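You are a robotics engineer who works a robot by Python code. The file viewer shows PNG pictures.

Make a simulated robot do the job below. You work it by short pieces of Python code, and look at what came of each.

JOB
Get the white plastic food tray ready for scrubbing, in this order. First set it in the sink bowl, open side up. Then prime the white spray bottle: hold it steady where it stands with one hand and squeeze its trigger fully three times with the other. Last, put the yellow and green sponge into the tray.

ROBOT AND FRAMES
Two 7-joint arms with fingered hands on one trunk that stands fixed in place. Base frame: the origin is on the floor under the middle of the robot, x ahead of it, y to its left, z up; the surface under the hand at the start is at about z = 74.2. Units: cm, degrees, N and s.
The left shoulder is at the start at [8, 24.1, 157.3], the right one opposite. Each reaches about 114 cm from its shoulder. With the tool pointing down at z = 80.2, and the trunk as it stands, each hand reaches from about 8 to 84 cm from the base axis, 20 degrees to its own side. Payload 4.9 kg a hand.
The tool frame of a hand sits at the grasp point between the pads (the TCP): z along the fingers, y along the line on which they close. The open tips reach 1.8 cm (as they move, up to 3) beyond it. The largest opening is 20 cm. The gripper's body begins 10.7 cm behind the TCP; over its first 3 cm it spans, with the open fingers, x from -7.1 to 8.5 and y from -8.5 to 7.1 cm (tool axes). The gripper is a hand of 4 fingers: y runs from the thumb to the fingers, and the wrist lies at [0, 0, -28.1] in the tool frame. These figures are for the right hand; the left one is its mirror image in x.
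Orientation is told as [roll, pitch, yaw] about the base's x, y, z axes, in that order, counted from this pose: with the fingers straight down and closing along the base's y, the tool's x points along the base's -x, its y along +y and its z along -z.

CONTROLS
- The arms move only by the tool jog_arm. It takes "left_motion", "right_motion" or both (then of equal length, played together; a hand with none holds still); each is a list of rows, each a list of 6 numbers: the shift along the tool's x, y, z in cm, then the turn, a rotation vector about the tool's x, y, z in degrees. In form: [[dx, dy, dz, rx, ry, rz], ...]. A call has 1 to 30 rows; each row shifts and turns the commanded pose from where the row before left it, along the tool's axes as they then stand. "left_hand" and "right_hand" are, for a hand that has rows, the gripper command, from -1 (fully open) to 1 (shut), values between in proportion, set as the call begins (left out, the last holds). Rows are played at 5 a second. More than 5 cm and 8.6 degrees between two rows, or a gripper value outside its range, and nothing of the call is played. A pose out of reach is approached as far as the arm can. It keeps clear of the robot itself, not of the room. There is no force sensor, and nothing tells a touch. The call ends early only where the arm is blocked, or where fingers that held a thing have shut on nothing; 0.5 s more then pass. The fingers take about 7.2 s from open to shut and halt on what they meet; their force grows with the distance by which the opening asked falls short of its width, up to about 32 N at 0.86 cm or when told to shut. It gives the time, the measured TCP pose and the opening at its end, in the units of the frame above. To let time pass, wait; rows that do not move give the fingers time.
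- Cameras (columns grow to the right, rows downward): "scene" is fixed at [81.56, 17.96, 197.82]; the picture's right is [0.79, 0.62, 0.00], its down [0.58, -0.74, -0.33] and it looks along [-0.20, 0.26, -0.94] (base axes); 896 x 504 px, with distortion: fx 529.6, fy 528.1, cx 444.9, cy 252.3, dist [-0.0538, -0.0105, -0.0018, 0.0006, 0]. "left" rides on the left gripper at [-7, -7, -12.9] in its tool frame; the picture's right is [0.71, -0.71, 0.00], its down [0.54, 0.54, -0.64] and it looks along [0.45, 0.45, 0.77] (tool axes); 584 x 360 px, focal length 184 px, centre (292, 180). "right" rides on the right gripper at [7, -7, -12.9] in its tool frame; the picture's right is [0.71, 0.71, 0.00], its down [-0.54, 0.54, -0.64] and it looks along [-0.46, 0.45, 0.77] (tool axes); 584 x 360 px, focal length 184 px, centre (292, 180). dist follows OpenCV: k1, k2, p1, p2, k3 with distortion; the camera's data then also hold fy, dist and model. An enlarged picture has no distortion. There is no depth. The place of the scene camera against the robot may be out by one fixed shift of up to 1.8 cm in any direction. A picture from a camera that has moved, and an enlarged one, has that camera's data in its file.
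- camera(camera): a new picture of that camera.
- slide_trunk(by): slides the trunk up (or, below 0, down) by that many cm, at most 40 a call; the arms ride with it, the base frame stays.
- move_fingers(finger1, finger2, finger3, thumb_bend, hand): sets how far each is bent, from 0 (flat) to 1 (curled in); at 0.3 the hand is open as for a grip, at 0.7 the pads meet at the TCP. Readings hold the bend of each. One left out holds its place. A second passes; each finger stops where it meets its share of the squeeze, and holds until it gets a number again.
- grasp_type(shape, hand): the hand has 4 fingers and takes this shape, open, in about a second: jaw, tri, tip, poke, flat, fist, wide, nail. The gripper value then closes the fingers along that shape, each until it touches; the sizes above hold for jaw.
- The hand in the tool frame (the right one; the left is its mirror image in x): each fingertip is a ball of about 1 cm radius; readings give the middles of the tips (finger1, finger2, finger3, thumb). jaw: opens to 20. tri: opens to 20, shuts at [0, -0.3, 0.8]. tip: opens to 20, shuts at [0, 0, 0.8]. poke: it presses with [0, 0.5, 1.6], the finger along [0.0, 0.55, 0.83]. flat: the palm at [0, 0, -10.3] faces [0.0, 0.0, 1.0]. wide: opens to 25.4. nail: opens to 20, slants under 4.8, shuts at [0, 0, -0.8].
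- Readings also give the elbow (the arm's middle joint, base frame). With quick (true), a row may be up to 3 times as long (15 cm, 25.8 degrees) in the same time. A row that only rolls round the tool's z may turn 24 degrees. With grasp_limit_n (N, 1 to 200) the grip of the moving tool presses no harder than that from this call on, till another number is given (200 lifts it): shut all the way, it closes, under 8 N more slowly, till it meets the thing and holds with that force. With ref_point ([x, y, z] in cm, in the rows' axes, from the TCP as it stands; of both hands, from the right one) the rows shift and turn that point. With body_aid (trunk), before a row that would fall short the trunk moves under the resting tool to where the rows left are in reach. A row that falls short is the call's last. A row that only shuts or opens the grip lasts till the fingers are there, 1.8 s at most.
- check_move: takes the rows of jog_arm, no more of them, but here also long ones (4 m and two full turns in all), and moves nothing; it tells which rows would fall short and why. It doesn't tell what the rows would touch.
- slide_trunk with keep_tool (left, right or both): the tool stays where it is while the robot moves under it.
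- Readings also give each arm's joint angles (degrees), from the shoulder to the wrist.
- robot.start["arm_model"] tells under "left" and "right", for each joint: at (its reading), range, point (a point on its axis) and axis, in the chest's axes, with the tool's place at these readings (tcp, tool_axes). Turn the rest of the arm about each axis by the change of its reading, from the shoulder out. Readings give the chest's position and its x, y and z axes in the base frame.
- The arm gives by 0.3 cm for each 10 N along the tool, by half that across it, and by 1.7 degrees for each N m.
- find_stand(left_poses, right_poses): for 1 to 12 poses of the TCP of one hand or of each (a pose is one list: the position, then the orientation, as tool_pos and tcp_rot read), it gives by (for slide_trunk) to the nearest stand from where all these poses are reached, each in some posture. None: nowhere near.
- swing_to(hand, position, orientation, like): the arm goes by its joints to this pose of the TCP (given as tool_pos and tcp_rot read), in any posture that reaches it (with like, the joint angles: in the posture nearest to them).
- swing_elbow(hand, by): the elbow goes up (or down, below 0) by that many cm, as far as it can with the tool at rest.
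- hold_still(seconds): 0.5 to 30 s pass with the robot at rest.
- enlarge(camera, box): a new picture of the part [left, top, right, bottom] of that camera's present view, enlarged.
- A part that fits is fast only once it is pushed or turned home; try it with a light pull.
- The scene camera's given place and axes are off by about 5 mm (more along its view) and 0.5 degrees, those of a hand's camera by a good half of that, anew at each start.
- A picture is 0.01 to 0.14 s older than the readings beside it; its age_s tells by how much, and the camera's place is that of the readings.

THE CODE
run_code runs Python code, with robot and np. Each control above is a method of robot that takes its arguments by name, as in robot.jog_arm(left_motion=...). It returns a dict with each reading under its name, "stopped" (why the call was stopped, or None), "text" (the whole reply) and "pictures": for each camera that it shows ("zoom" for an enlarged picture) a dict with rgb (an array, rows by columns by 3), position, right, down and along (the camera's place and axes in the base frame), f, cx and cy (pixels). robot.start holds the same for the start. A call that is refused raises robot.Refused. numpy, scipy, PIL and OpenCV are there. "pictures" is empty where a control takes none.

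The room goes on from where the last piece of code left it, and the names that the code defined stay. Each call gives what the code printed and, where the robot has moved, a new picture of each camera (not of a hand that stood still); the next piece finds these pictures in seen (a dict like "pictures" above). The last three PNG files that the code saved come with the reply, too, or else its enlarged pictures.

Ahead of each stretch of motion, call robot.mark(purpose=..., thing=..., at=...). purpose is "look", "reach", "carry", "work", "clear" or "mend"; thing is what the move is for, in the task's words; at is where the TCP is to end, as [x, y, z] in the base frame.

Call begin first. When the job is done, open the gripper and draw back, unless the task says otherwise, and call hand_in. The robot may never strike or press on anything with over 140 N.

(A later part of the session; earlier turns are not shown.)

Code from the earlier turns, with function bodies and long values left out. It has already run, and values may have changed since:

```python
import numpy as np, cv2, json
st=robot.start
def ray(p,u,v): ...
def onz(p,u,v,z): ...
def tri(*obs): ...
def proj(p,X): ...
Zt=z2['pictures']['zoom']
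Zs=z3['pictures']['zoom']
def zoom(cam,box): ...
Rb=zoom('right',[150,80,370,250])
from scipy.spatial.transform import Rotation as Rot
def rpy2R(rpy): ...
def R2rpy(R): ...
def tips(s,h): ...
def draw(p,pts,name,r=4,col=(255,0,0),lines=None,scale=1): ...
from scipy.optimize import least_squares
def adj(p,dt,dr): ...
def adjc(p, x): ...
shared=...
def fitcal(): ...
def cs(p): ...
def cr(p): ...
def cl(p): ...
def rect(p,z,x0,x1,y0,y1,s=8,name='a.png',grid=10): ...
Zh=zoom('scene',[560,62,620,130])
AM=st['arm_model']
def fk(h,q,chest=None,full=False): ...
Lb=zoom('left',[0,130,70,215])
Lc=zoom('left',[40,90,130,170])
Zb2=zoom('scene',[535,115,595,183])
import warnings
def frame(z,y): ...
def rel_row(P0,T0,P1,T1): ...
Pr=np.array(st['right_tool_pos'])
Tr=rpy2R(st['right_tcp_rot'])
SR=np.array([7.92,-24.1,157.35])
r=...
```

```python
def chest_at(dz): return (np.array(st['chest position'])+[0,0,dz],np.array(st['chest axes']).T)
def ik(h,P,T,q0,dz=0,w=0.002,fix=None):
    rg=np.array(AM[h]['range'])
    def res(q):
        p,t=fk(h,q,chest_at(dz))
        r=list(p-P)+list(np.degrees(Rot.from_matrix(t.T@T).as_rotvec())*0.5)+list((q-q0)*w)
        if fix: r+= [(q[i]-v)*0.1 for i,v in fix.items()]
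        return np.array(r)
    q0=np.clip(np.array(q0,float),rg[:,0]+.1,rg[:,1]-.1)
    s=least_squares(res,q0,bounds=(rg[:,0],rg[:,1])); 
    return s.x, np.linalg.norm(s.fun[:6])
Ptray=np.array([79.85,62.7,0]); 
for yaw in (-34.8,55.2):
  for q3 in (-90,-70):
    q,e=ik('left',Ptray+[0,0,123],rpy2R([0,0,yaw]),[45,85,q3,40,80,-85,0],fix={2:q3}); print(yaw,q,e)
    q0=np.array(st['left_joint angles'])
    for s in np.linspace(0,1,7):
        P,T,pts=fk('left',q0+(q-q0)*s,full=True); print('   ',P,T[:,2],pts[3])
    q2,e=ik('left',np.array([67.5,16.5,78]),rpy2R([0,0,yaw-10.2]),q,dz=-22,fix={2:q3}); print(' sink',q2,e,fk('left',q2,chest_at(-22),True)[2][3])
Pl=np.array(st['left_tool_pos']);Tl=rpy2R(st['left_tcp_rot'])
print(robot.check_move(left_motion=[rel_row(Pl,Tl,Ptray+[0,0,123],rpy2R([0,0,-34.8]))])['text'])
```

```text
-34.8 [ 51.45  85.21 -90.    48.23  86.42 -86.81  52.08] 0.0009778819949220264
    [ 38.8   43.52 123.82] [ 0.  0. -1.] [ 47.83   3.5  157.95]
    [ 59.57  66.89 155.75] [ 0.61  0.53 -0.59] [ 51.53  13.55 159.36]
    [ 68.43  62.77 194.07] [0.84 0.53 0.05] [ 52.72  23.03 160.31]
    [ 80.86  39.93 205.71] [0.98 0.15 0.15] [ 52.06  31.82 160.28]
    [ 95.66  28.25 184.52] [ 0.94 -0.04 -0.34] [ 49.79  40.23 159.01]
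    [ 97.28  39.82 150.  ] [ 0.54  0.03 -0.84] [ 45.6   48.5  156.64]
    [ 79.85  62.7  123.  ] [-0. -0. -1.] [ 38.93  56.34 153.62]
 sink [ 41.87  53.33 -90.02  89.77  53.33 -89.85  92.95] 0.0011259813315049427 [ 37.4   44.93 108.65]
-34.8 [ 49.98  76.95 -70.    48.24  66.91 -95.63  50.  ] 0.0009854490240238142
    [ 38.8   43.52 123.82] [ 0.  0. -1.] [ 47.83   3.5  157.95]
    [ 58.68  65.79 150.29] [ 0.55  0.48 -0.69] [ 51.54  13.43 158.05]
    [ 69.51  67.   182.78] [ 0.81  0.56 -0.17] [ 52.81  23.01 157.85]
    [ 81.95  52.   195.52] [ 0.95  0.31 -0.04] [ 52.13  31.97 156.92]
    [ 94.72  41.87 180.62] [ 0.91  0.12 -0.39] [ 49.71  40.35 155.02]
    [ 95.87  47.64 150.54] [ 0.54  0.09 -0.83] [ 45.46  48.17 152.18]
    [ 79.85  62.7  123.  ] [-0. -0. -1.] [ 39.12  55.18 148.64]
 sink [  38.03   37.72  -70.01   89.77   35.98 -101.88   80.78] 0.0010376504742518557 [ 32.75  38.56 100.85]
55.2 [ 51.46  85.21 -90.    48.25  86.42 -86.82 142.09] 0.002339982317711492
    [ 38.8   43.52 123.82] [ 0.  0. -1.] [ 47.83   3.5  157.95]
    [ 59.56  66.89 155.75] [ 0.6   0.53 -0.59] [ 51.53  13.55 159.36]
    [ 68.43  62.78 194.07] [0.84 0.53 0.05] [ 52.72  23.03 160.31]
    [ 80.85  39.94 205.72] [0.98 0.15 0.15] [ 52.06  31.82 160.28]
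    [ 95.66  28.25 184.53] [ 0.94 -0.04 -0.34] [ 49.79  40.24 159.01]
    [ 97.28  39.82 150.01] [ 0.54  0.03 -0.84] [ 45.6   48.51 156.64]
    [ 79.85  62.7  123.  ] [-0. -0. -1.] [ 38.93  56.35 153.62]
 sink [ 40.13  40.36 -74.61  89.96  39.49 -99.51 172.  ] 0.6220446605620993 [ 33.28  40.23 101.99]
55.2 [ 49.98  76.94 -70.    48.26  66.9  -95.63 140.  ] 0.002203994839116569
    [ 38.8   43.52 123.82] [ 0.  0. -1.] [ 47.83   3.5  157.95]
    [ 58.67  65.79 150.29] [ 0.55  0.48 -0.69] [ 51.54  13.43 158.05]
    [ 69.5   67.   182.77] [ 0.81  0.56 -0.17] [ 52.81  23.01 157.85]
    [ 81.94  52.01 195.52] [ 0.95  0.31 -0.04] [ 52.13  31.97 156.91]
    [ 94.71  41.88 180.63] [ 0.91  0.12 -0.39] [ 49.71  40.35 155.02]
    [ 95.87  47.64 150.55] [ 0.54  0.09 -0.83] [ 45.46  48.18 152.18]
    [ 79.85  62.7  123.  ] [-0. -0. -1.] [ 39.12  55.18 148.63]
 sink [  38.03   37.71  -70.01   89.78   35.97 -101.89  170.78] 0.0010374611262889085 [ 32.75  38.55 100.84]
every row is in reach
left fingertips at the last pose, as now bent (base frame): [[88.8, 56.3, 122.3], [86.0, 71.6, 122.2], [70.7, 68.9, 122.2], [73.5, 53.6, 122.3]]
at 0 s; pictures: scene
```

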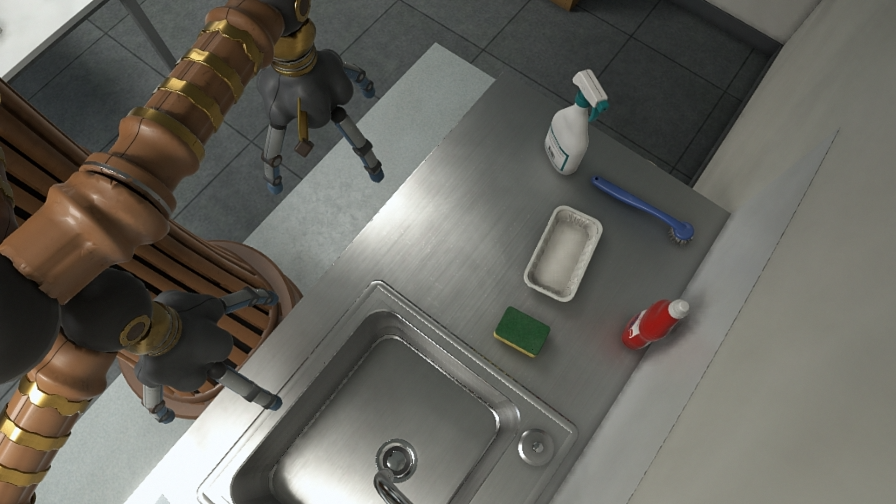

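```python
from scipy.spatial.transform import Slerp
from scipy.interpolate import CubicSpline, PchipInterpolator
cur=dict(st)
def upd(r,show=True):
    global cur
    cur={**cur,**{k:v for k,v in r.items() if k!='pictures'}}
    if show: print(r['text'])
    return r
def pose(h): return np.array(cur[h+'_tool_pos'],float), rpy2R(cur[h+'_tcp_rot'])
def dense(wps,ref=np.zeros(3),N=400):
    Q=np.array([np.array(P)+T@ref for P,T in wps]); Rs=Rot.from_matrix([T for P,T in wps])
    d=[max(np.linalg.norm(Q[i+1]-Q[i])/5,np.degrees((Rs[i].inv()*Rs[i+1]).magnitude())/8.6,1e-3) for i in range(len(Q)-1)]
    k=np.r_[0,np.cumsum(d)]; s=np.linspace(0,k[-1],N); s[-1]=k[-1]
    Qs=PchipInterpolator(k,Q)(s); Ts=Slerp(k,Rs)(s)
    return Qs-Ts.apply(ref),Ts
def cost(Ps,Ts,v,w):
    return np.r_[0,np.cumsum(np.maximum(np.maximum(np.linalg.norm(np.diff(Ps,axis=0),axis=1)/v,np.degrees((Ts[:-1].inv()*Ts[1:]).magnitude())/w),1e-9))]
def mkrows(wps,v=4.0,w=7.5,n=None,ref=np.zeros(3),ease=(0.4,0.75)):
    Ps,Ts=dense(wps,np.array(ref,float)); c=cost(Ps,Ts,v,w)
    e=list(ease)
    if n is None: n=max(int(np.ceil(c[-1]+2*(len(e)-sum(e)))),1)
    wt=np.ones(n)
    for i,x in enumerate(e):
        if i<n: wt[i]=min(wt[i],x); wt[-1-i]=min(wt[-1-i],x)
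    u=np.r_[0,np.cumsum(wt)]/wt.sum()*c[-1]; u=np.clip(u,0,c[-1])
    P=np.stack([np.interp(u,c,Ps[:,i]) for i in range(3)],1); T=Slerp(c,Ts)(u).as_matrix()
    mkrows.last=(P,T)
    return [[float(x) for x in rel_row(P[i],T[i],P[i+1],T[i+1])] for i in range(n)]
def hdir(az,pitch=0):
    a,p=np.radians([az,pitch]); return np.array([np.cos(a)*np.cos(p),np.sin(a)*np.cos(p),-np.sin(p)])
WR=np.array([0,0,-28.1])
Tw=frame(hdir(50),hdir(140)); Pw=np.array([58,-21,151.])
Tm=Slerp([0,1],Rot.from_matrix([Tr,Tw]))(0.35).as_matrix()
W0=Pr+Tr@WR; W1=Pw+Tw@WR; print(W0,W1,np.degrees(Rot.from_matrix(Tr.T@Tw).magnitude()))
Wm=np.array([47,-14,144.])
rowsR=mkrows([(Pr,Tr),(Wm-Tm@WR,Tm),(Pw,Tw)],v=4.6,w=8.2,ref=WR)
print(len(rowsR),mkrows.last[0][::2]); print(robot.check_move(right_motion=rowsR)['text'])
q=np.array(st['right_joint angles'])
for P,T in zip(*mkrows.last): q,e=ik('right',P,T,q)
print(q,e,fk('right',q,full=True)[2][3])
# left: two joint-space legs
q0=np.array(st['left_joint angles'])
qe,e=ik('left',Ptray+[0,0,124],rpy2R([0,0,-34.8]),[45,85,-70,40,80,-85,0],fix={2:-70})
Pa,Ta=fk('left',q0);Pb,Tb=fk('left',qe)
def res(qm):
    r=[]
    dl=(Pb-Pa)/np.linalg.norm(Pb-Pa); prev=Pa
    for a,b in((q0,qm),(qm,qe)):
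        for s in np.linspace(0.125,1,8):
            P,T=fk('left',a+(b-a)*s); r+=list(np.cross(P-Pa,dl)); r+=list(np.degrees(Rot.from_matrix(T@rpy2R([0,0,-17]).T).as_rotvec())*0.12); r+=list((P-prev)*0.7); prev=P
    return np.array(r)
rg=np.array(AM['left']['range'])
qm=least_squares(res,(q0+qe)/2,bounds=(rg[:,0]+6,rg[:,1]-6)).x; print(qm)
for a,b in((q0,qm),(qm,qe)):
    for s in np.linspace(0,1,6):
        P,T,pts=fk('left',a+(b-a)*s,full=True); print(P,R2rpy(T),pts[3])
```

```text
[ 49.17   8.21 146.63] [ 39.94 -42.53 151.  ] 100.41097928620573
15 [[ 49.12   8.16 118.53]
 [ 52.14   4.12 117.68]
 [ 57.05  -2.43 118.25]
 [ 60.72  -7.34 121.53]
 [ 62.79 -11.09 127.08]
 [ 62.93 -14.64 134.47]
 [ 61.23 -17.88 142.56]
 [ 58.69 -20.44 149.46]]
every row is in reach
right fingertips at the last pose, as now bent (base frame): [[58.3, -20.5, 140.2], [49.9, -13.5, 151.1], [58.3, -20.6, 162.0], [66.7, -27.6, 151.1]]
[ 94.77  88.02 -99.85 139.76  38.29   6.58 -47.3 ] 7.039161810937295e-05 [  8.27 -68.96 155.1 ]
[  -4.58   58.78   53.92   34.3  -107.44 -109.     38.84]
[ 38.8   43.52 123.82] [ 0.03 -0.24 -0.05] [ 47.83   3.5  157.95]
[ 50.48  50.9  126.3 ] [ 3.6   3.   -4.55] [ 49.52   7.61 153.48]
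[ 59.44  55.   128.11] [ 7.93 12.29 -8.23] [ 50.34  11.92 149.05]
[ 65.44  56.4  127.36] [13.73 26.27 -9.6 ] [ 50.28  16.24 144.69]
[ 68.06  56.1  123.41] [23.18 43.   -7.19] [ 49.35  20.41 140.42]
[ 66.83  54.93 116.83] [41.64 59.82  3.09] [ 47.57  24.26 136.27]
[ 66.83  54.93 116.83] [41.64 59.82  3.09] [ 47.57  24.26 136.27]
[ 74.13  61.12 121.24] [30.6  37.54 -5.16] [ 48.8   30.66 139.96]
[ 81.62  64.86 127.01] [ 26.39  19.25 -12.96] [ 48.52  37.04 143.18]
[ 86.45  65.42 130.91] [ 22.74   7.61 -22.85] [ 46.82  43.31 145.78]
[ 86.33  63.99 129.82] [ 14.86   2.12 -31.78] [ 43.72  49.43 147.74]
[ 79.85  62.7  124.  ] [ -0.    0.  -34.8] [ 39.13  55.32 149.17]
at 0 s; pictures: scene
```

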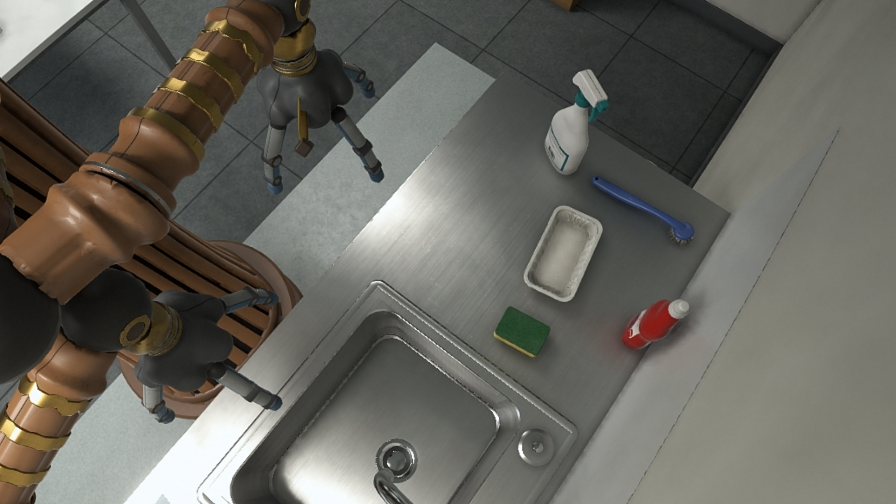

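```python
Tw=frame(hdir(55),hdir(145)); Pw=np.array([61,-17,151.])
Tm=Slerp([0,1],Rot.from_matrix([Tr,Tw]))(0.35).as_matrix()
Wm=np.array([47,-12,146.])
rowsR=mkrows([(Pr,Tr),(Wm-Tm@WR,Tm),(Pw,Tw)],v=4.6,w=8.2,ref=WR)
print(len(rowsR),mkrows.last[0][::2])
Pl1=np.array([69,57.5,124]);Tl1=rpy2R([0,0,-26])
rowsL=mkrows([(Pl,Tl),(Pl1,Tl1)],n=len(rowsR))
print(robot.check_move(right_motion=rowsR,left_motion=rowsL)['text'])
q=np.array(st['left_joint angles'])
for P,T in zip(*mkrows.last): q,e=ik('left',P,T,q)
print(q)
def legs(q0,qe):
    Pa,Ta=fk('left',q0);Pb,Tb=fk('left',qe)
    def res(qm):
        r=[]; prev=Pa; dl=(Pb-Pa)/np.linalg.norm(Pb-Pa)
        for a,b in((q0,qm),(qm,qe)):
            for s in np.linspace(0.125,1,8):
                P,T=fk('left',a+(b-a)*s); r+=list(np.cross(P-Pa,dl)); r+=list(np.degrees(Rot.from_matrix(T@Tb.T).as_rotvec())*0.4); r+=list((P-prev)*1.5); prev=P
        return np.array(r)
    qi,e=ik('left',(Pa+Pb)/2,Tb,(q0+qe)/2,fix={2:(q0[2]+qe[2])/2})
    qm=least_squares(res,np.clip(qi,rg[:,0]+7,rg[:,1]-7),bounds=(rg[:,0]+6,rg[:,1]-6)).x; print(qm)
    for a,b in((q0,qm),(qm,qe)):
        for s in np.linspace(0,1,5):
            P,T,pts=fk('left',a+(b-a)*s,full=True); print(P,R2rpy(T),pts[3])
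    return qm
qm=legs(q,qe)
```

```text
15 [[ 49.12   8.16 118.53]
 [ 51.95   4.7  118.45]
 [ 56.44  -0.4  119.97]
 [ 60.16  -4.24 123.27]
 [ 62.66  -7.5  128.34]
 [ 63.69 -10.6  134.93]
 [ 63.16 -13.69 142.55]
 [ 61.51 -16.39 149.45]]
every row is in reach
left fingertips at the last pose, as now bent (base frame): [[78.8, 52.6, 123.3], [73.7, 67.3, 123.3], [59.0, 62.3, 123.3], [64.1, 47.5, 123.3]]
right fingertips at the last pose, as now bent (base frame): [[61.2, -16.5, 140.2], [52.3, -10.3, 151.1], [61.2, -16.5, 162.0], [70.2, -22.8, 151.1]]
[-10.92  89.52  96.21  83.24 -90.25 -83.77  -8.33]
[  16.57   64.86   35.37   37.06  -36.79 -109.     14.05]
[ 69.   57.5 124. ] [  0.  -0. -26.] [ 52.6   19.66 156.53]
[ 75.64  63.17 128.91] [  6.49  -3.6  -26.55] [ 52.59  25.02 152.82]
[ 79.75  64.34 129.42] [  7.16  -3.01 -30.48] [ 51.66  30.02 149.1 ]
[ 80.14  62.61 124.3 ] [  1.11   1.23 -34.91] [ 49.91  34.5  145.3 ]
[ 75.35  59.62 115.02] [-11.35   7.92 -38.54] [ 47.41  38.33 141.42]
[ 75.35  59.62 115.02] [-11.35   7.92 -38.54] [ 47.41  38.33 141.42]
[ 82.    64.4  124.93] [  2.32   1.03 -35.32] [ 46.64  42.81 144.44]
[ 85.7   64.96 131.04] [  9.35  -3.21 -36.7 ] [ 45.04  47.01 146.73]
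[ 85.45  63.44 130.57] [  8.48  -3.54 -37.96] [ 42.59  51.14 148.25]
[ 79.85  62.7  124.  ] [ -0.    0.  -34.8] [ 39.13  55.32 149.17]
at 0 s; pictures: scene
```

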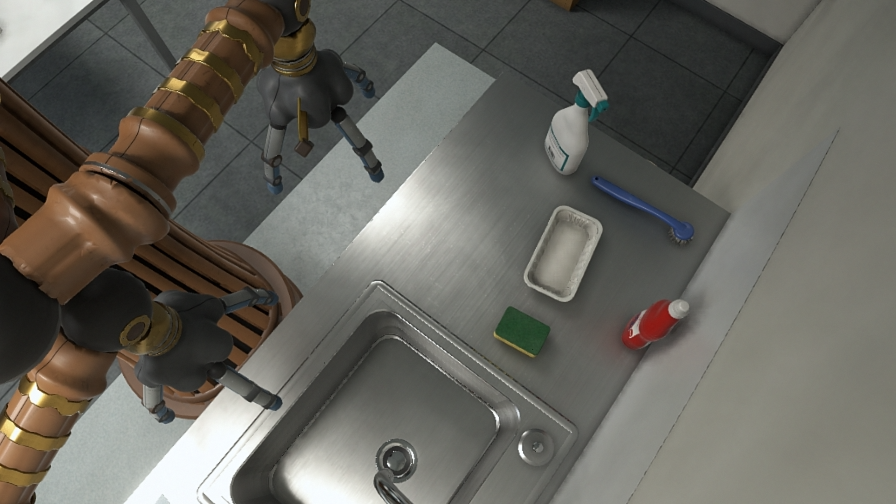

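```python
Pl1=Ptray+[0,0,120];Tl1=rpy2R([0,0,-34.8])
rowsL=mkrows([(Pl,Tl),(Pl1,Tl1)],n=len(rowsR))
c=robot.check_move(right_motion=rowsR,left_motion=rowsL)['text']; print(c)
if c.startswith('every'):
    robot.mark(purpose='reach',thing='white plastic food tray',at=[79.85,62.7,94.0])
    r=upd(robot.jog_arm(left_motion=rowsL,right_motion=rowsR))
```

```text
every row is in reach
left fingertips at the last pose, as now bent (base frame): [[88.8, 56.3, 119.2], [86.1, 71.6, 119.2], [70.7, 68.9, 119.2], [73.5, 53.6, 119.2]]
right fingertips at the last pose, as now bent (base frame): [[61.2, -16.5, 140.2], [52.3, -10.3, 151.1], [61.2, -16.5, 162.0], [70.2, -22.8, 151.1]]
time: 4.3
left_tool_pos: [79.67, 62.57, 119.86]
left_tcp_rot: [0.1, -0.1, -34.9]
left_opening: 19.99
left_shape: jaw
left_bend: [0.3, 0.3, 0.3, 0.3]
left_fingertips: [[-11.01, -0.01, 0.81], [-0.03, 10.99, 0.84], [11.08, -0.01, 0.85], [-0.01, -11.04, 0.81]]
left_joint angles: [4.2, 85.5, 95.4, 50.6, -89.7, -82.8, 0.1]
left_elbow: [51.84, 31.59, 153.69]
right_tool_pos: [60.83, -17.04, 151.0]
right_tcp_rot: [107.6, -89.8, -52.6]
right_opening: 19.98
right_shape: jaw
right_bend: [0.3, 0.3, 0.3, 0.3]
right_fingertips: [[10.89, 0.05, 0.79], [-0.03, 10.95, 0.87], [-10.9, -0.05, 0.85], [0.03, -11.01, 0.88]]
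right_joint angles: [86.9, 91.6, -100.4, 136.3, 51.0, 10.1, -57.9]
right_elbow: [14.68, -68.49, 157.9]
left joints allow a turn about the tool's z of: [170.0, -170.0]
right joints allow a turn about the tool's z of: [250.0, -230.0]
trunk travel left (down, up): [-59.0, 25.0]
chest position: [0.77, -0.13, 157.16]
chest axes: [[1.0, 0.0, -0.0045], [0.0, 1.0, 0.0004], [0.0045, -0.0004, 1.0]]
at 4 s; pictures: scene, right, left
```

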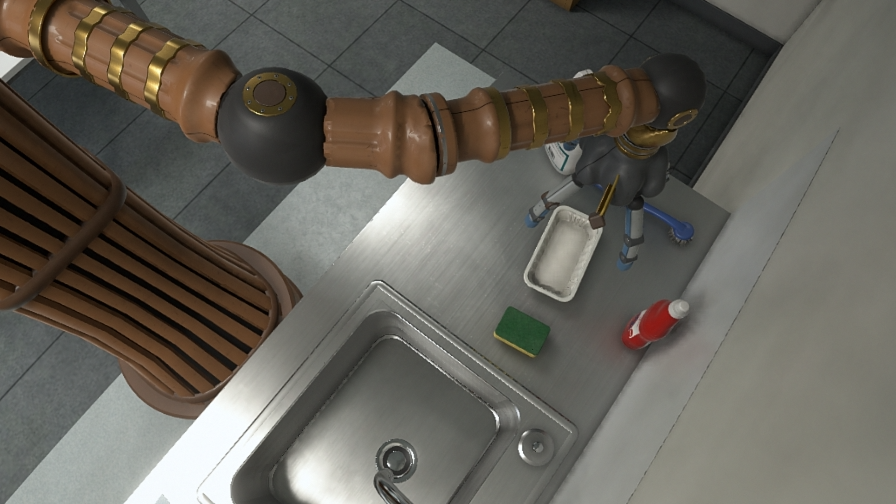

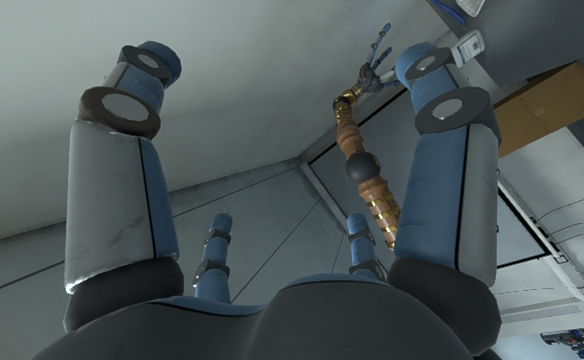

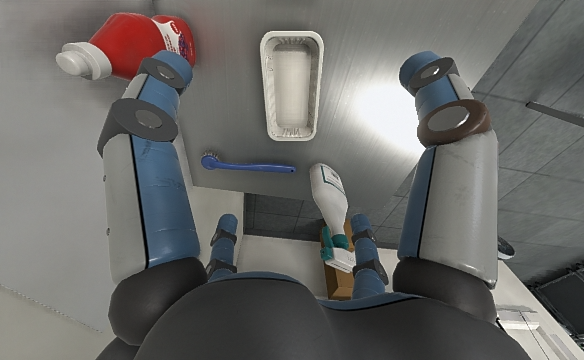

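```python
L1=seen['left'];S1=seen['scene'];cur1=dict(cur)
L1h=zoom('left',[305,217,375,277]); L1b=zoom('left',[290,157,370,237]); L1t=zoom('left',[230,22,356,150])
for n,p in(('a',L1h),('b',L1b),('c',L1t)): draw(p,None,n+'.png',scale=2)
```

```text
at 4 s; pictures: a.png, b.png, c.png
```

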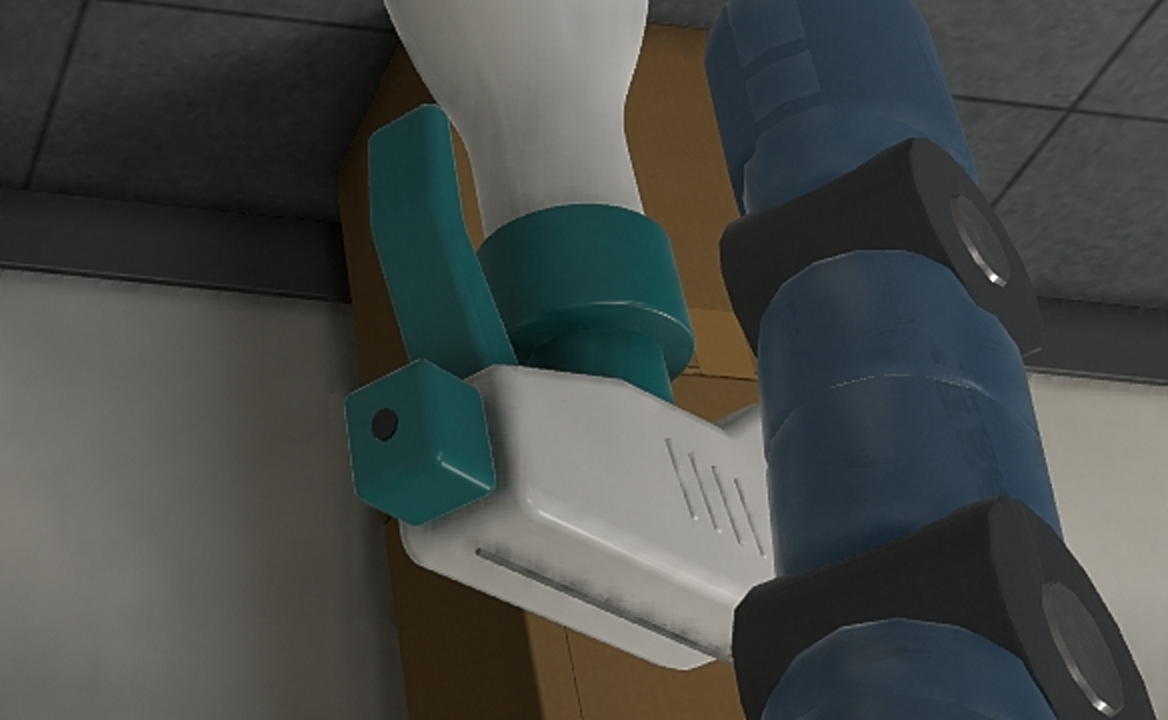

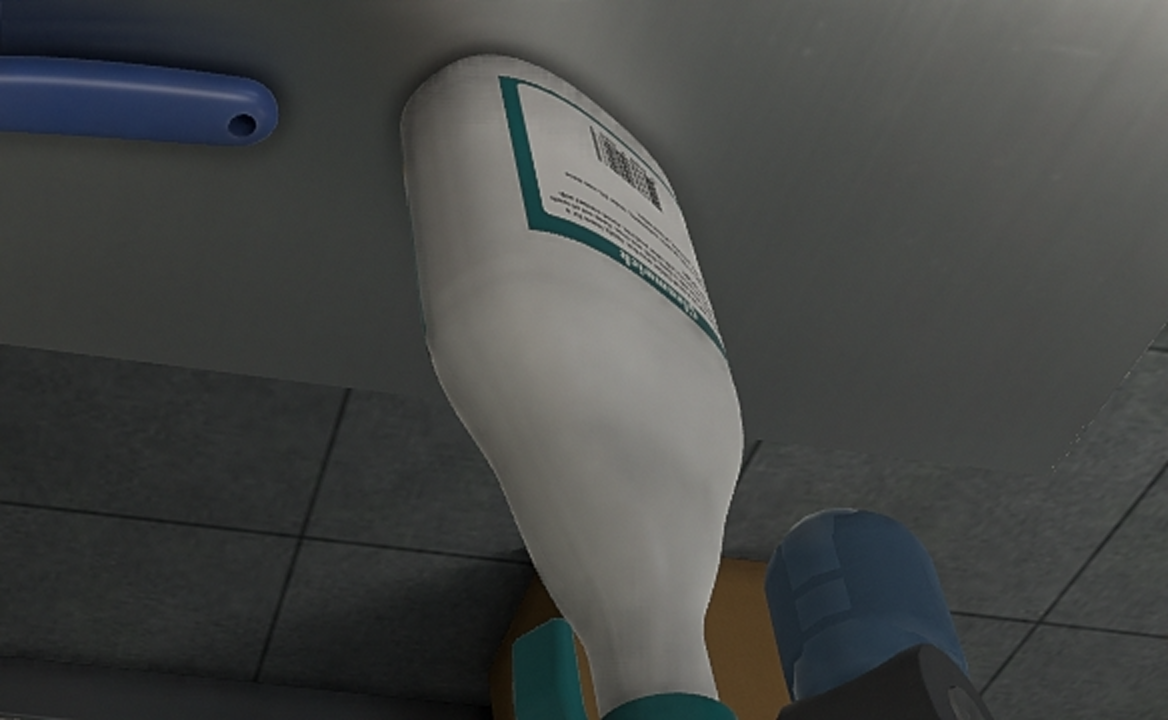

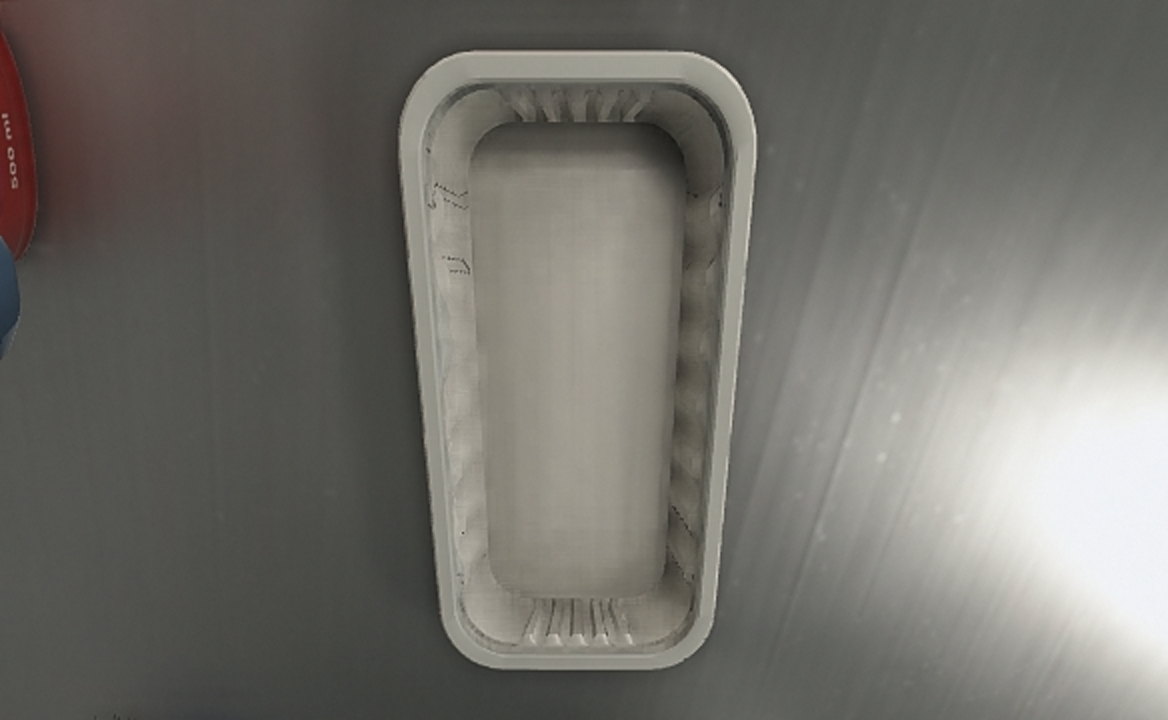

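```python
def h2(u,v): return ((u+.5)/2-.5,(v+.5)/2-.5)
shared=shared[:6]
named={
'brush':[('s',Zb2,(682,473)),('l',Lc,(137,14)),('l',L1b,h2(242,125))],
'labtop':[('s',Zb2,(479,302)),('l',Lc,(190,124)),('l',L1b,h2(529,229))],
'labbot':[('s',Zb2,(425,420)),('l',Lc,(320,71)),('l',L1b,h2(498,75))],
'k':[('s',Zb2,(406,239)),('l',Lc,(277,175)),('l',L1b,h2(622,257))],
'nozzle':[('s',Zh,(553,353)),('l',L1h,h2(384,424))],
'topline':[('s',Zh,(538,267)),('l',L1h,h2(477,551))],
'groove1':[('s',Zh,(403,225)),('l',L1h,h2(668,438))],
'groove4':[('s',Zh,(379,130)),('l',L1h,h2(764,556))],
'trigtipnear':[('s',Zh,(441,446)),('l',L1h,h2(425,104))],
'trigtipfar':[('s',Zh,(483,433)),('l',L1h,h2(370,137))],
'trigkneefar':[('s',Zh,(511,397)),('l',L1h,h2(372,235))],
'traymark':[('s',Zt,(474,256)),('l',L1t,h2(468,261))],
}
shared+= [v for k,v in named.items() if k not in('traymark','trigkneefar')]
CAL=fitcal()
for k,obs in named.items(): print(k,tri(*[(adjc(p,CAL[c]),*uv) for c,p,uv in obs]))
for obs in shared[:6]: print(tri(*[(adjc(p,CAL[k]),*uv) for k,p,uv in obs]))
print('tail',tri((cs(Zh),321,140),(cl(Lb),112,280)))
rect(cs(Zt),94.5,68,92,48,76,28,'a.png',2)
rect(cl(L1t),94.5,68,92,48,76,28,'b.png',2)
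```

```text
[[ 1.07 -0.27  1.9  -0.03  0.48  0.44]
 [ 0.06  0.04  0.08 -0.08  0.14 -0.09]
 [-0.09 -0.16 -0.03  0.14 -0.04  0.17]] 8.415537998974896
brush (array([76.29, 82.29, 92.66]), [0.04, 0.02, 0.03])
labtop (array([69.26, 79.06, 99.81]), [0.02, 0.03, 0.02])
labbot (array([69.26, 79.03, 92.86]), [0.02, 0.01, 0.02])
k (array([66.37, 79.9 , 99.28]), [0.1, 0.05, 0.06])
nozzle (array([ 71.4 ,  80.14, 116.88]), [0.02, 0.02])
topline (array([ 69.99,  81.04, 118.12]), [0.03, 0.03])
groove1 (array([ 66.27,  82.  , 115.62]), [0.04, 0.04])
groove4 (array([ 64.51,  83.2 , 116.69]), [0.01, 0.01])
trigtipnear (array([ 69.85,  80.4 , 111.14]), [0.01, 0.01])
trigtipfar (array([ 70.5 ,  81.35, 111.19]), [0.0, 0.0])
trigkneefar (array([ 70.74,  81.3 , 113.07]), [0.02, 0.02])
traymark (array([84.33, 59.42, 91.44]), [0.1, 0.1])
(array([77.42, 46.77, 94.25]), [0.02, 0.02])
(array([86.49, 47.94, 94.85]), [0.12, 0.12])
(array([87.28, 41.93, 94.39]), [0.08, 0.08])
(array([78.2 , 40.7 , 94.21]), [0.03, 0.03])
(array([77.26,  9.14, 74.19]), [0.04, 0.04])
(array([52.76, 35.41, 91.57]), [0.1, 0.1])
tail (array([ 62.91,  84.23, 113.96]), [0.0, 0.0])
at 4 s; pictures: a.png, b.png
```

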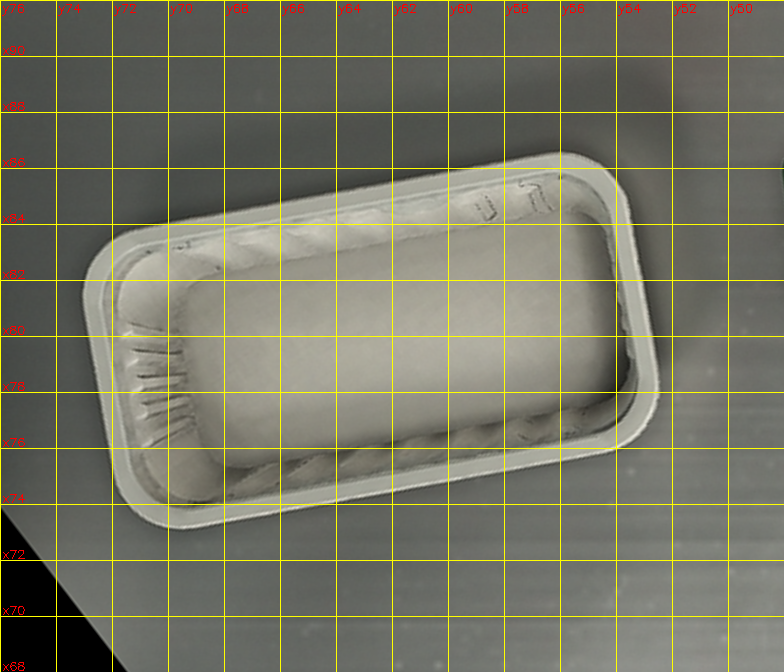

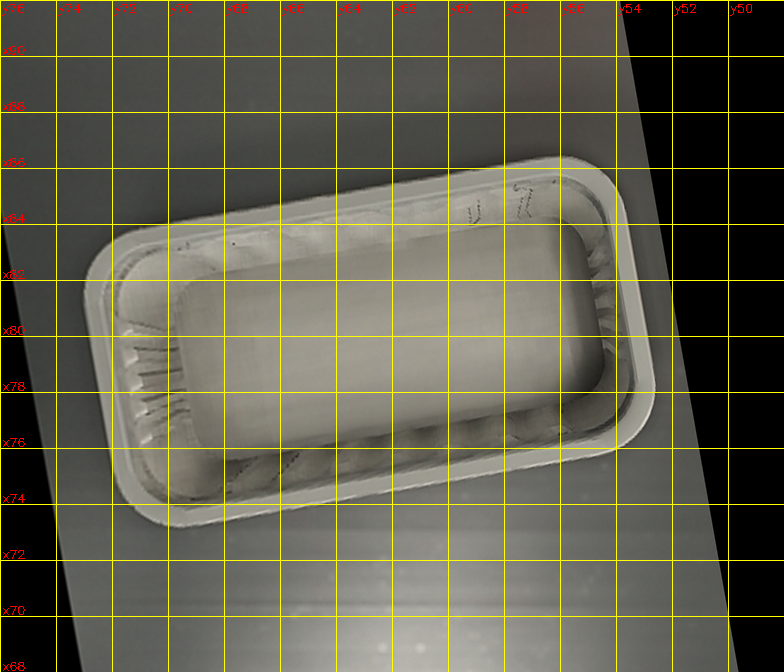

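```python
def chest_now(): return (np.array(cur['chest position']),np.array(cur['chest axes']).T)
for h in('left','right'):
    P,T=fk(h,cur[h+'_joint angles'],chest_now()); print(h,P,np.array(cur[h+'_tool_pos'])-P, np.degrees(Rot.from_matrix(pose(h)[1]@T.T).as_rotvec()))
q0=np.array(cur['left_joint angles'])
for zs,ze in((120,102.5),(120,104),(108,102.5),(106,103)):
    qa,e=ik('left',Ptray+[0,0,zs],Tl1,q0)
    qb,e2=ik('left',Ptray+[0,0,ze],Tl1,[35,70,-80,25,80,-75,40],fix={2:-80})
    print(zs,ze,qa,e,qb,e2)
    for s in np.linspace(0,1,7):
        P,T,pts=fk('left',qa+(qb-qa)*s,full=True); print('   ',P,R2rpy(T),pts[3])
```

```text
left [ 79.2   62.51 120.19] [ 0.47  0.06 -0.33] [-0.01  0.15 -0.05]
right [ 60.08 -17.21 151.33] [ 0.75  0.17 -0.33] [-0.01  0.29 -0.14]
120 102.5 [  5.61  85.15  95.23  47.03 -90.   -82.86   2.33] 0.00013394919941148403 [ 39.69  69.55 -80.    22.99  72.77 -75.04  38.97] 0.00016085741267173577
    [ 79.85  62.7  120.  ] [  0.   -0.  -34.8] [ 51.83  32.54 153.2 ]
    [ 87.07  71.41 132.58] [ 18.07  -6.82 -32.09] [ 50.87  36.52 153.23]
    [ 93.57  71.55 140.67] [ 29.38 -10.6  -37.77] [ 49.86  39.48 152.82]
    [ 97.9   66.81 139.76] [ 31.55 -10.58 -44.93] [ 48.8   41.74 151.57]
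    [ 97.64  62.13 130.15] [ 24.77  -8.82 -48.06] [ 47.51  43.69 149.31]
    [ 91.35  60.62 116.09] [ 12.54  -5.76 -44.58] [ 45.67  45.67 146.14]
    [ 79.85  62.7  102.5 ] [ -0.    0.  -34.8] [ 42.96  47.86 142.41]
120 104 [  5.61  85.15  95.23  47.03 -90.   -82.86   2.33] 0.00013394919941148403 [ 42.02  69.95 -80.    27.82  71.8  -76.87  41.34] 0.0004882620256114824
    [ 79.85  62.7  120.  ] [  0.   -0.  -34.8] [ 51.83  32.54 153.2 ]
    [ 86.29  72.4  132.91] [ 18.08  -6.96 -30.6 ] [ 50.79  36.81 153.28]
    [ 92.35  73.49 141.93] [ 29.97 -11.27 -35.4 ] [ 49.66  40.05 152.92]
    [ 96.88  69.14 142.16] [ 33.07 -11.46 -42.55] [ 48.46  42.57 151.73]
    [ 97.31  64.13 133.17] [ 26.82  -9.51 -46.34] [ 47.    44.78 149.52]
    [ 91.58  61.76 118.73] [ 14.16  -6.18 -43.78] [ 44.96  46.98 146.39]
    [ 79.85  62.7  104.  ] [ -0.    0.  -34.8] [ 42.04  49.33 142.7 ]
108 102.5 [ 10.55  76.9   97.13  35.89 -87.93 -75.25   7.67] 0.0007115119846663304 [ 39.69  69.55 -80.    22.99  72.77 -75.04  38.97] 0.00016085741267173577
    [ 79.85  62.7  108.  ] [  0.   -0.  -34.8] [ 49.87  36.08 146.72]
    [ 86.02  71.03 118.83] [ 13.84  -5.67 -31.17] [ 49.05  39.39 147.82]
    [ 91.54  72.35 126.72] [ 22.69  -9.98 -34.38] [ 48.27  41.7  148.51]
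    [ 95.05  68.99 128.25] [ 24.98 -11.17 -39.72] [ 47.49  43.32 148.38]
    [ 94.78  64.59 122.91] [ 20.39  -9.77 -42.82] [ 46.54  44.64 147.22]
    [ 89.62  62.1  113.12] [ 10.87  -6.2  -41.27] [ 45.12  46.07 145.12]
    [ 79.85  62.7  102.5 ] [ -0.    0.  -34.8] [ 42.96  47.86 142.41]
106 103 [ 12.16  75.44  97.07  32.4  -87.96 -73.96   9.44] 0.0010327514325942366 [ 40.58  69.66 -80.    24.82  72.36 -75.69  39.88] 0.0003123152656065649
    [ 79.85  62.7  106.  ] [  0.   -0.  -34.8] [ 49.24  37.19 145.62]
    [ 85.14  71.25 116.14] [ 12.66  -5.09 -30.29] [ 48.44  40.39 146.91]
    [ 90.14  73.34 124.03] [ 21.09  -9.45 -32.36] [ 47.7   42.6  147.79]
    [ 93.59  70.65 126.39] [ 23.75 -11.   -37.12] [ 46.97  44.12 147.85]
    [ 93.73  66.28 122.27] [ 19.98  -9.81 -40.51] [ 46.06  45.36 146.9 ]
    [ 89.2   63.13 113.38] [ 11.06  -6.27 -39.96] [ 44.7   46.7  145.01]
    [ 79.85  62.7  103.  ] [ -0.    0.  -34.8] [ 42.61  48.41 142.49]
at 4 s; pictures: none, as the robot has not moved
```

```python
OFF=np.array([0.6,-0.1,-0.5])
Ptray=np.array([79.85,62.85,0])
q=q0.copy(); LEG=[]
for z,q3 in((114.5,45),(109,-15),(104,-80)):
    qb=q.copy()
    for s in np.linspace(0,1,6)[1:]:
        qb,e=ik('left',Ptray+[0,0,z]-OFF,Tl1,qb,fix={2:q[2]+(q3-q[2])*s})
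    print(z,qb,round(e,3)); LEG.append((z,qb))
    for s in np.linspace(0,1,5)[1:]:
        P,T,pts=fk('left',q+(qb-q)*s,full=True); print('   ',P+OFF,R2rpy(T),pts[3])
    q=qb
```

```text
114.5 [ 13.04  63.78  45.01  45.68 -39.88 -98.33  11.4 ] 0.0
    [ 79.6   65.34 119.96] [  2.21  -0.67 -31.8 ] [ 51.32  33.1  150.16]
    [ 79.86  66.28 119.36] [  3.16  -0.94 -31.06] [ 50.34  34.46 146.86]
    [ 80.11  65.4  117.61] [  2.54  -0.75 -32.23] [ 49.1   35.52 143.56]
    [ 79.85  62.85 114.5 ] [  0.    0.  -34.8] [ 47.6   36.28 140.23]
109 [ 33.64  57.56 -14.99  40.23  12.7  -96.72  31.24] 0.0
    [ 81.63  64.43 115.9 ] [  3.53  -1.16 -34.6 ] [ 46.45  38.92 139.69]
    [ 82.39  64.69 115.43] [  4.65  -1.58 -34.95] [ 45.09  41.29 138.94]
    [ 81.88  64.04 113.05] [  3.4   -1.2  -35.19] [ 43.52  43.4  137.96]
    [ 79.85  62.85 109.  ] [  0.    0.  -34.8] [ 41.72  45.28 136.75]
104 [ 44.51  69.65 -79.99  32.16  70.71 -78.01  43.1 ] 0.0
    [ 82.59  60.89 109.34] [  1.71  -1.48 -38.24] [ 41.97  46.47 138.48]
    [ 83.32  59.87 108.28] [  1.81  -1.85 -39.58] [ 41.91  47.74 139.98]
    [ 82.3   60.42 106.3 ] [  0.95  -1.3  -38.46] [ 41.55  49.15 141.3 ]
    [ 79.85  62.85 104.  ] [  0.    0.  -34.8] [ 40.86  50.73 142.48]
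at 4 s; pictures: none, as the robot has not moved
```

```python
robot.mark(purpose='reach',thing='white plastic food tray',at=[79.85,62.85,94.1])
for z,qb in LEG:
    r=upd(robot.swing_to(hand='left',position=[79.85,62.85,z],orientation=[0,0,-34.8],like=[float(x) for x in qb]),False)
    print(r['time'],r['stopped'],r['left_tool_pos'],r['left_tcp_rot'],r['left_joint angles'],r['left_elbow'],r['chest position'])
    if r['stopped'] or np.abs(np.array(r['left_joint angles'])-qb).max()>25: break
L2=robot.camera(camera='left')['pictures']['left']
rect(cl(L2),94.2,68,92,48,76,28,'a.png',2)
```

```text
7.0 None [79.82, 62.96, 114.53] [0.3, 0.0, -34.6] [12.7, 63.6, 45.4, 46.2, -40.1, -98.1, 11.3] [47.97, 35.87, 140.04] [0.74, -0.12, 157.2]
10.7 None [79.98, 62.78, 108.93] [0.2, 0.0, -34.9] [34.3, 57.4, -17.1, 40.8, 14.4, -96.4, 32.1] [41.71, 45.56, 136.33] [0.72, -0.09, 157.27]
14.3 None [79.73, 62.76, 103.94] [-0.2, 0.0, -34.7] [44.6, 69.1, -78.5, 32.6, 69.2, -78.3, 43.3] [40.58, 50.67, 142.24] [0.67, -0.0, 157.24]
at 14 s; pictures: scene, right, left, a.png
```

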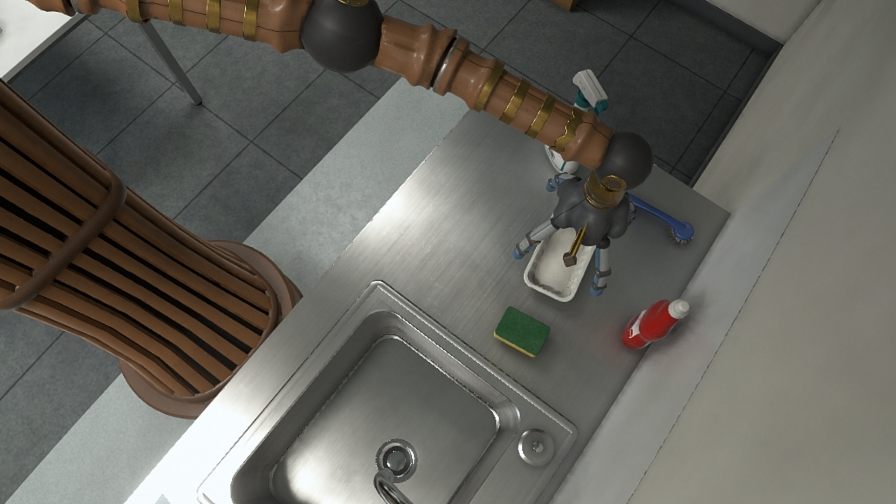

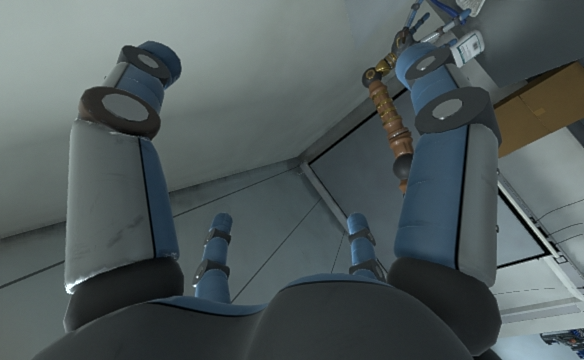

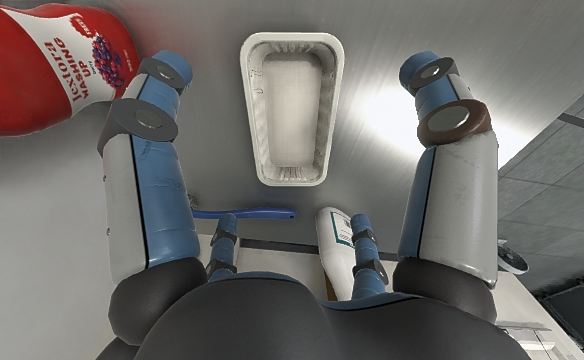

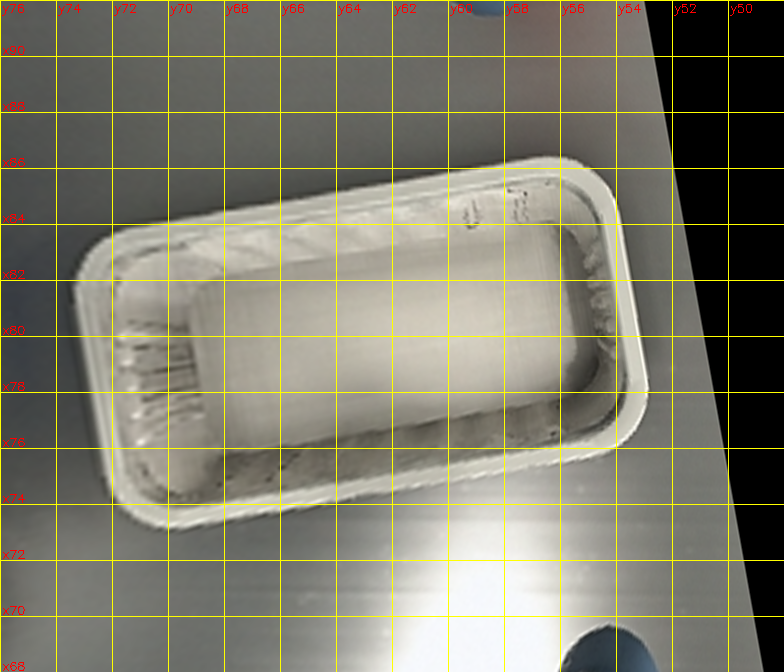

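```python
def brief(r,h='left'):
    print(r['time'],r['stopped'],*[f"{k}={r.get(h+'_'+k)}" for k in('tool_pos','tcp_rot','opening','bend','fingertips','joint angles','elbow')],r['chest position'],sep='\n  ')
robot.mark(purpose='reach',thing='white plastic food tray',at=[79.8,62.8,94.3])
r=upd(robot.slide_trunk(by=-9.6),False);brief(r)
if not r['stopped'] and abs(r['left_tool_pos'][2]-94.3)<0.6:
    r=upd(robot.jog_arm(left_motion=[[0]*6],left_hand=1,grasp_limit_n=10))
```

```text
16.1
  None
  tool_pos=[79.79, 62.96, 94.46]
  tcp_rot=[-0.2, -0.1, -34.8]
  opening=19.99
  bend=[0.3, 0.3, 0.3, 0.3]
  fingertips=[[-11.01, -0.01, 0.81], [-0.03, 10.99, 0.84], [11.08, -0.01, 0.85], [-0.01, -11.04, 0.81]]
  joint angles=[44.5, 69.1, -78.0, 32.5, 68.8, -78.4, 43.1]
  elbow=[40.8, 50.84, 132.52]
  [0.56, 0.08, 147.65]
time: 18.6
left_tool_pos: [79.83, 62.77, 94.42]
left_tcp_rot: [-0.2, 0.0, -34.7]
left_opening: 15.38
left_shape: jaw
left_bend: [0.4, 0.4, 0.4, 0.39]
left_fingertips: [[-8.57, 0.17, 0.84], [-0.32, 8.41, 0.93], [8.39, -0.23, 0.87], [0.01, -8.86, 0.87]]
left_joint angles: [44.4, 69.1, -77.9, 32.3, 68.9, -78.4, 43.0]
left_elbow: [40.86, 50.37, 132.38]
right_tool_pos: [60.7, -17.03, 141.48]
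right_tcp_rot: [96.9, -89.9, -41.8]
right_opening: 19.98
right_shape: jaw
right_bend: [0.3, 0.3, 0.3, 0.3]
right_fingertips: [[10.89, 0.05, 0.79], [-0.03, 10.95, 0.87], [-10.9, -0.05, 0.85], [0.03, -11.01, 0.88]]
right_joint angles: [86.9, 91.2, -100.2, 136.3, 49.7, 9.7, -56.7]
right_elbow: [14.59, -68.35, 147.7]
left joints allow a turn about the tool's z of: [210.0, -130.0]
trunk travel left (down, up): [-49.4, 34.6]
chest position: [0.59, 0.05, 147.65]
chest axes: [[1.0, 0.0, -0.0041], [0.0, 1.0, -0.0001], [0.0041, 0.0001, 1.0]]
at 19 s; pictures: scene, right, left
```

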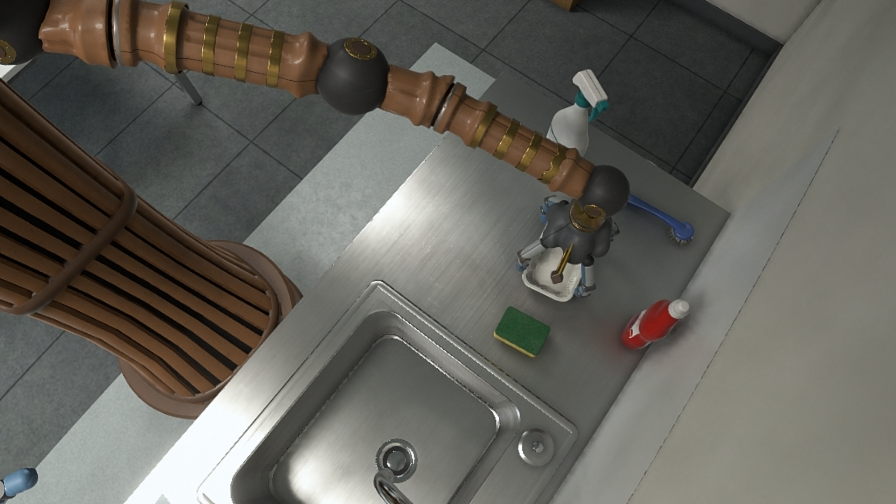

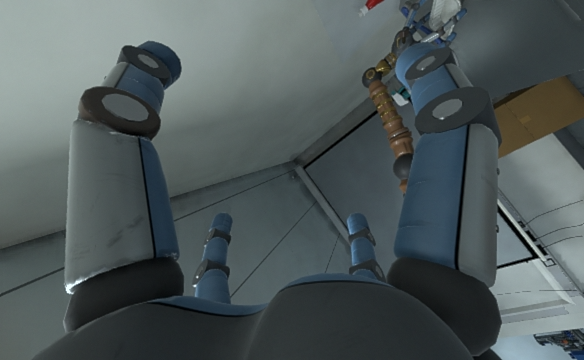

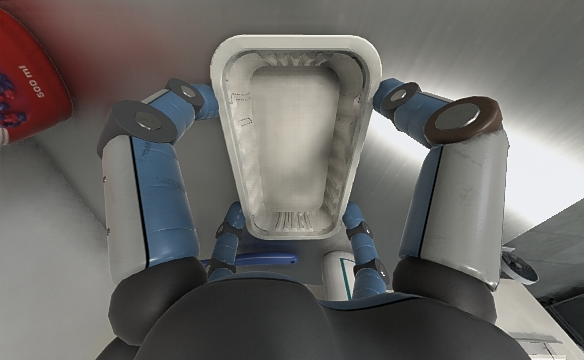

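```python
print('faucet base',onz(cr(Rb),138,270,92.0))
for uv in((432,434),(420,452),(470,503)):
    o,d=ray(cs(Zs),*uv); print(o+d*(9.1-o[1])/d[1])
P0,T0=pose('left'); Tsk=rpy2R([0,0,-45])
wps=[(P0,T0),(P0+[-0.3,-0.8,4.5],T0),(np.array([77,54,101.5]),rpy2R([0,0,-37])),(np.array([68.5,27,100.5]),rpy2R([0,0,-44])),(np.array([67.8,18.2,97.5]),Tsk),(np.array([67.7,17.5,92]),Tsk),(np.array([67.7,17.5,82]),Tsk)]
rows=mkrows(wps,v=3.0,ease=(0.3,0.5,0.75)); print(len(rows)); print(mkrows.last[0])
print(robot.check_move(left_motion=rows)['text'])
q=np.array(cur['left_joint angles'])
for P,T in zip(*mkrows.last): q,e=ik('left',P-OFF,T,q,dz=-9.7)
print(q,fk('left',q,chest_at(-9.7),True)[2])
```

```text
faucet base [97.29  9.3  92.  ]
[ 78.23   9.1  105.15]
[ 78.79   9.1  117.37]
[ 83.42   9.1  120.17]
26
[[ 79.83  62.77  94.42]
 [ 79.82  62.74  95.29]
 [ 79.76  62.59  96.73]
 [ 79.55  62.02  98.82]
 [ 78.81  59.76 100.37]
 [ 77.97  57.09 101.14]
 [ 77.11  54.34 101.49]
 [ 76.2   51.58 101.49]
 [ 75.21  48.85 101.46]
 [ 74.19  46.13 101.42]
 [ 73.16  43.42 101.35]
 [ 72.14  40.7  101.27]
 [ 71.18  37.96 101.16]
 [ 70.29  35.2  101.03]
 [ 69.51  32.41 100.87]
 [ 68.89  29.58 100.69]
 [ 68.47  26.71 100.48]
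 [ 68.21  23.86 100.04]
 [ 68.01  21.06  99.29]
 [ 67.83  18.51  97.95]
 [ 67.73  17.72  95.2 ]
 [ 67.7   17.5   92.31]
 [ 67.7   17.5   89.41]
 [ 67.7   17.5   86.5 ]
 [ 67.7   17.5   84.32]
 [ 67.7   17.5   82.87]
 [ 67.7   17.5   82.  ]]
every row is in reach
left fingertips at the last pose, as now bent (base frame): [[73.8, 11.8, 80.9], [73.8, 23.4, 80.9], [61.6, 23.5, 80.9], [61.4, 11.4, 80.9]]
[ 41.99  50.57 -94.45  82.53  51.07 -81.83  90.03] [[  7.92  24.08 158.69]
 [  7.92  24.08 147.65]
 [ 15.62  31.01 139.14]
 [ 36.21  43.98 119.01]
 [ 47.46  37.26 114.56]
 [ 67.09  17.61 110.57]
 [ 67.1   17.6  103.57]]
at 19 s; pictures: scene
```

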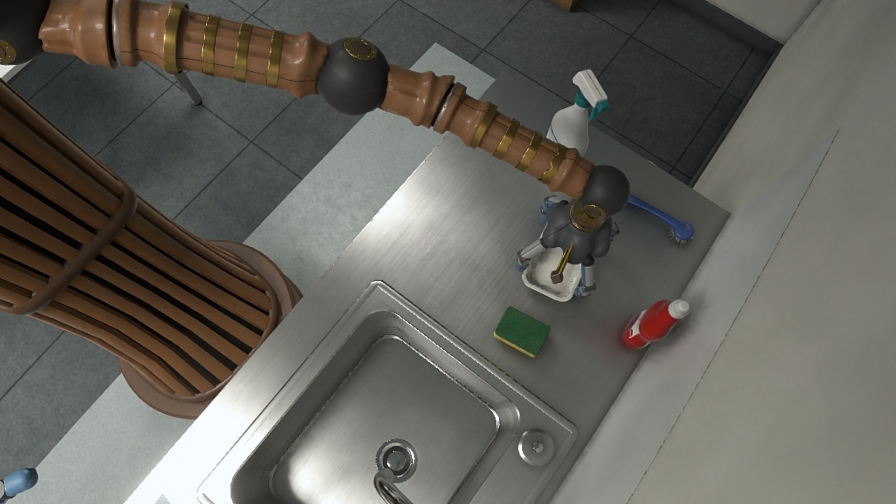

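```python
Lg=seen['left']
wps=[(P0,T0),(P0+[-0.3,-0.8,4.5],T0),(np.array([76.5,54,101.3]),rpy2R([0,0,-37])),(np.array([67.3,27,100.0]),rpy2R([0,0,-44])),(np.array([66.7,18.8,97.0]),Tsk),(np.array([66.7,18.0,92]),Tsk),(np.array([67.3,17.7,82]),Tsk)]
rows=mkrows(wps,v=3.0,ease=(0.3,0.5,0.75))
robot.mark(purpose='carry',thing='white plastic food tray',at=[67.3,17.7,77.8])
r=upd(robot.jog_arm(left_motion=rows),False);brief(r)
```

```text
24.9
  None
  tool_pos=[67.38, 17.83, 81.76]
  tcp_rot=[0.1, 0.1, -45.1]
  opening=15.26
  bend=[0.4, 0.4, 0.4, 0.4]
  fingertips=[[-8.43, 0.11, 0.9], [-0.17, 8.36, 0.93], [8.51, -0.21, 0.9], [0.04, -8.93, 0.91]]
  joint angles=[42.4, 49.8, -94.3, 82.5, 50.0, -81.9, 89.6]
  elbow=[35.76, 43.97, 118.57]
  [0.61, -0.19, 147.57]
at 25 s; pictures: scene, right, left
```

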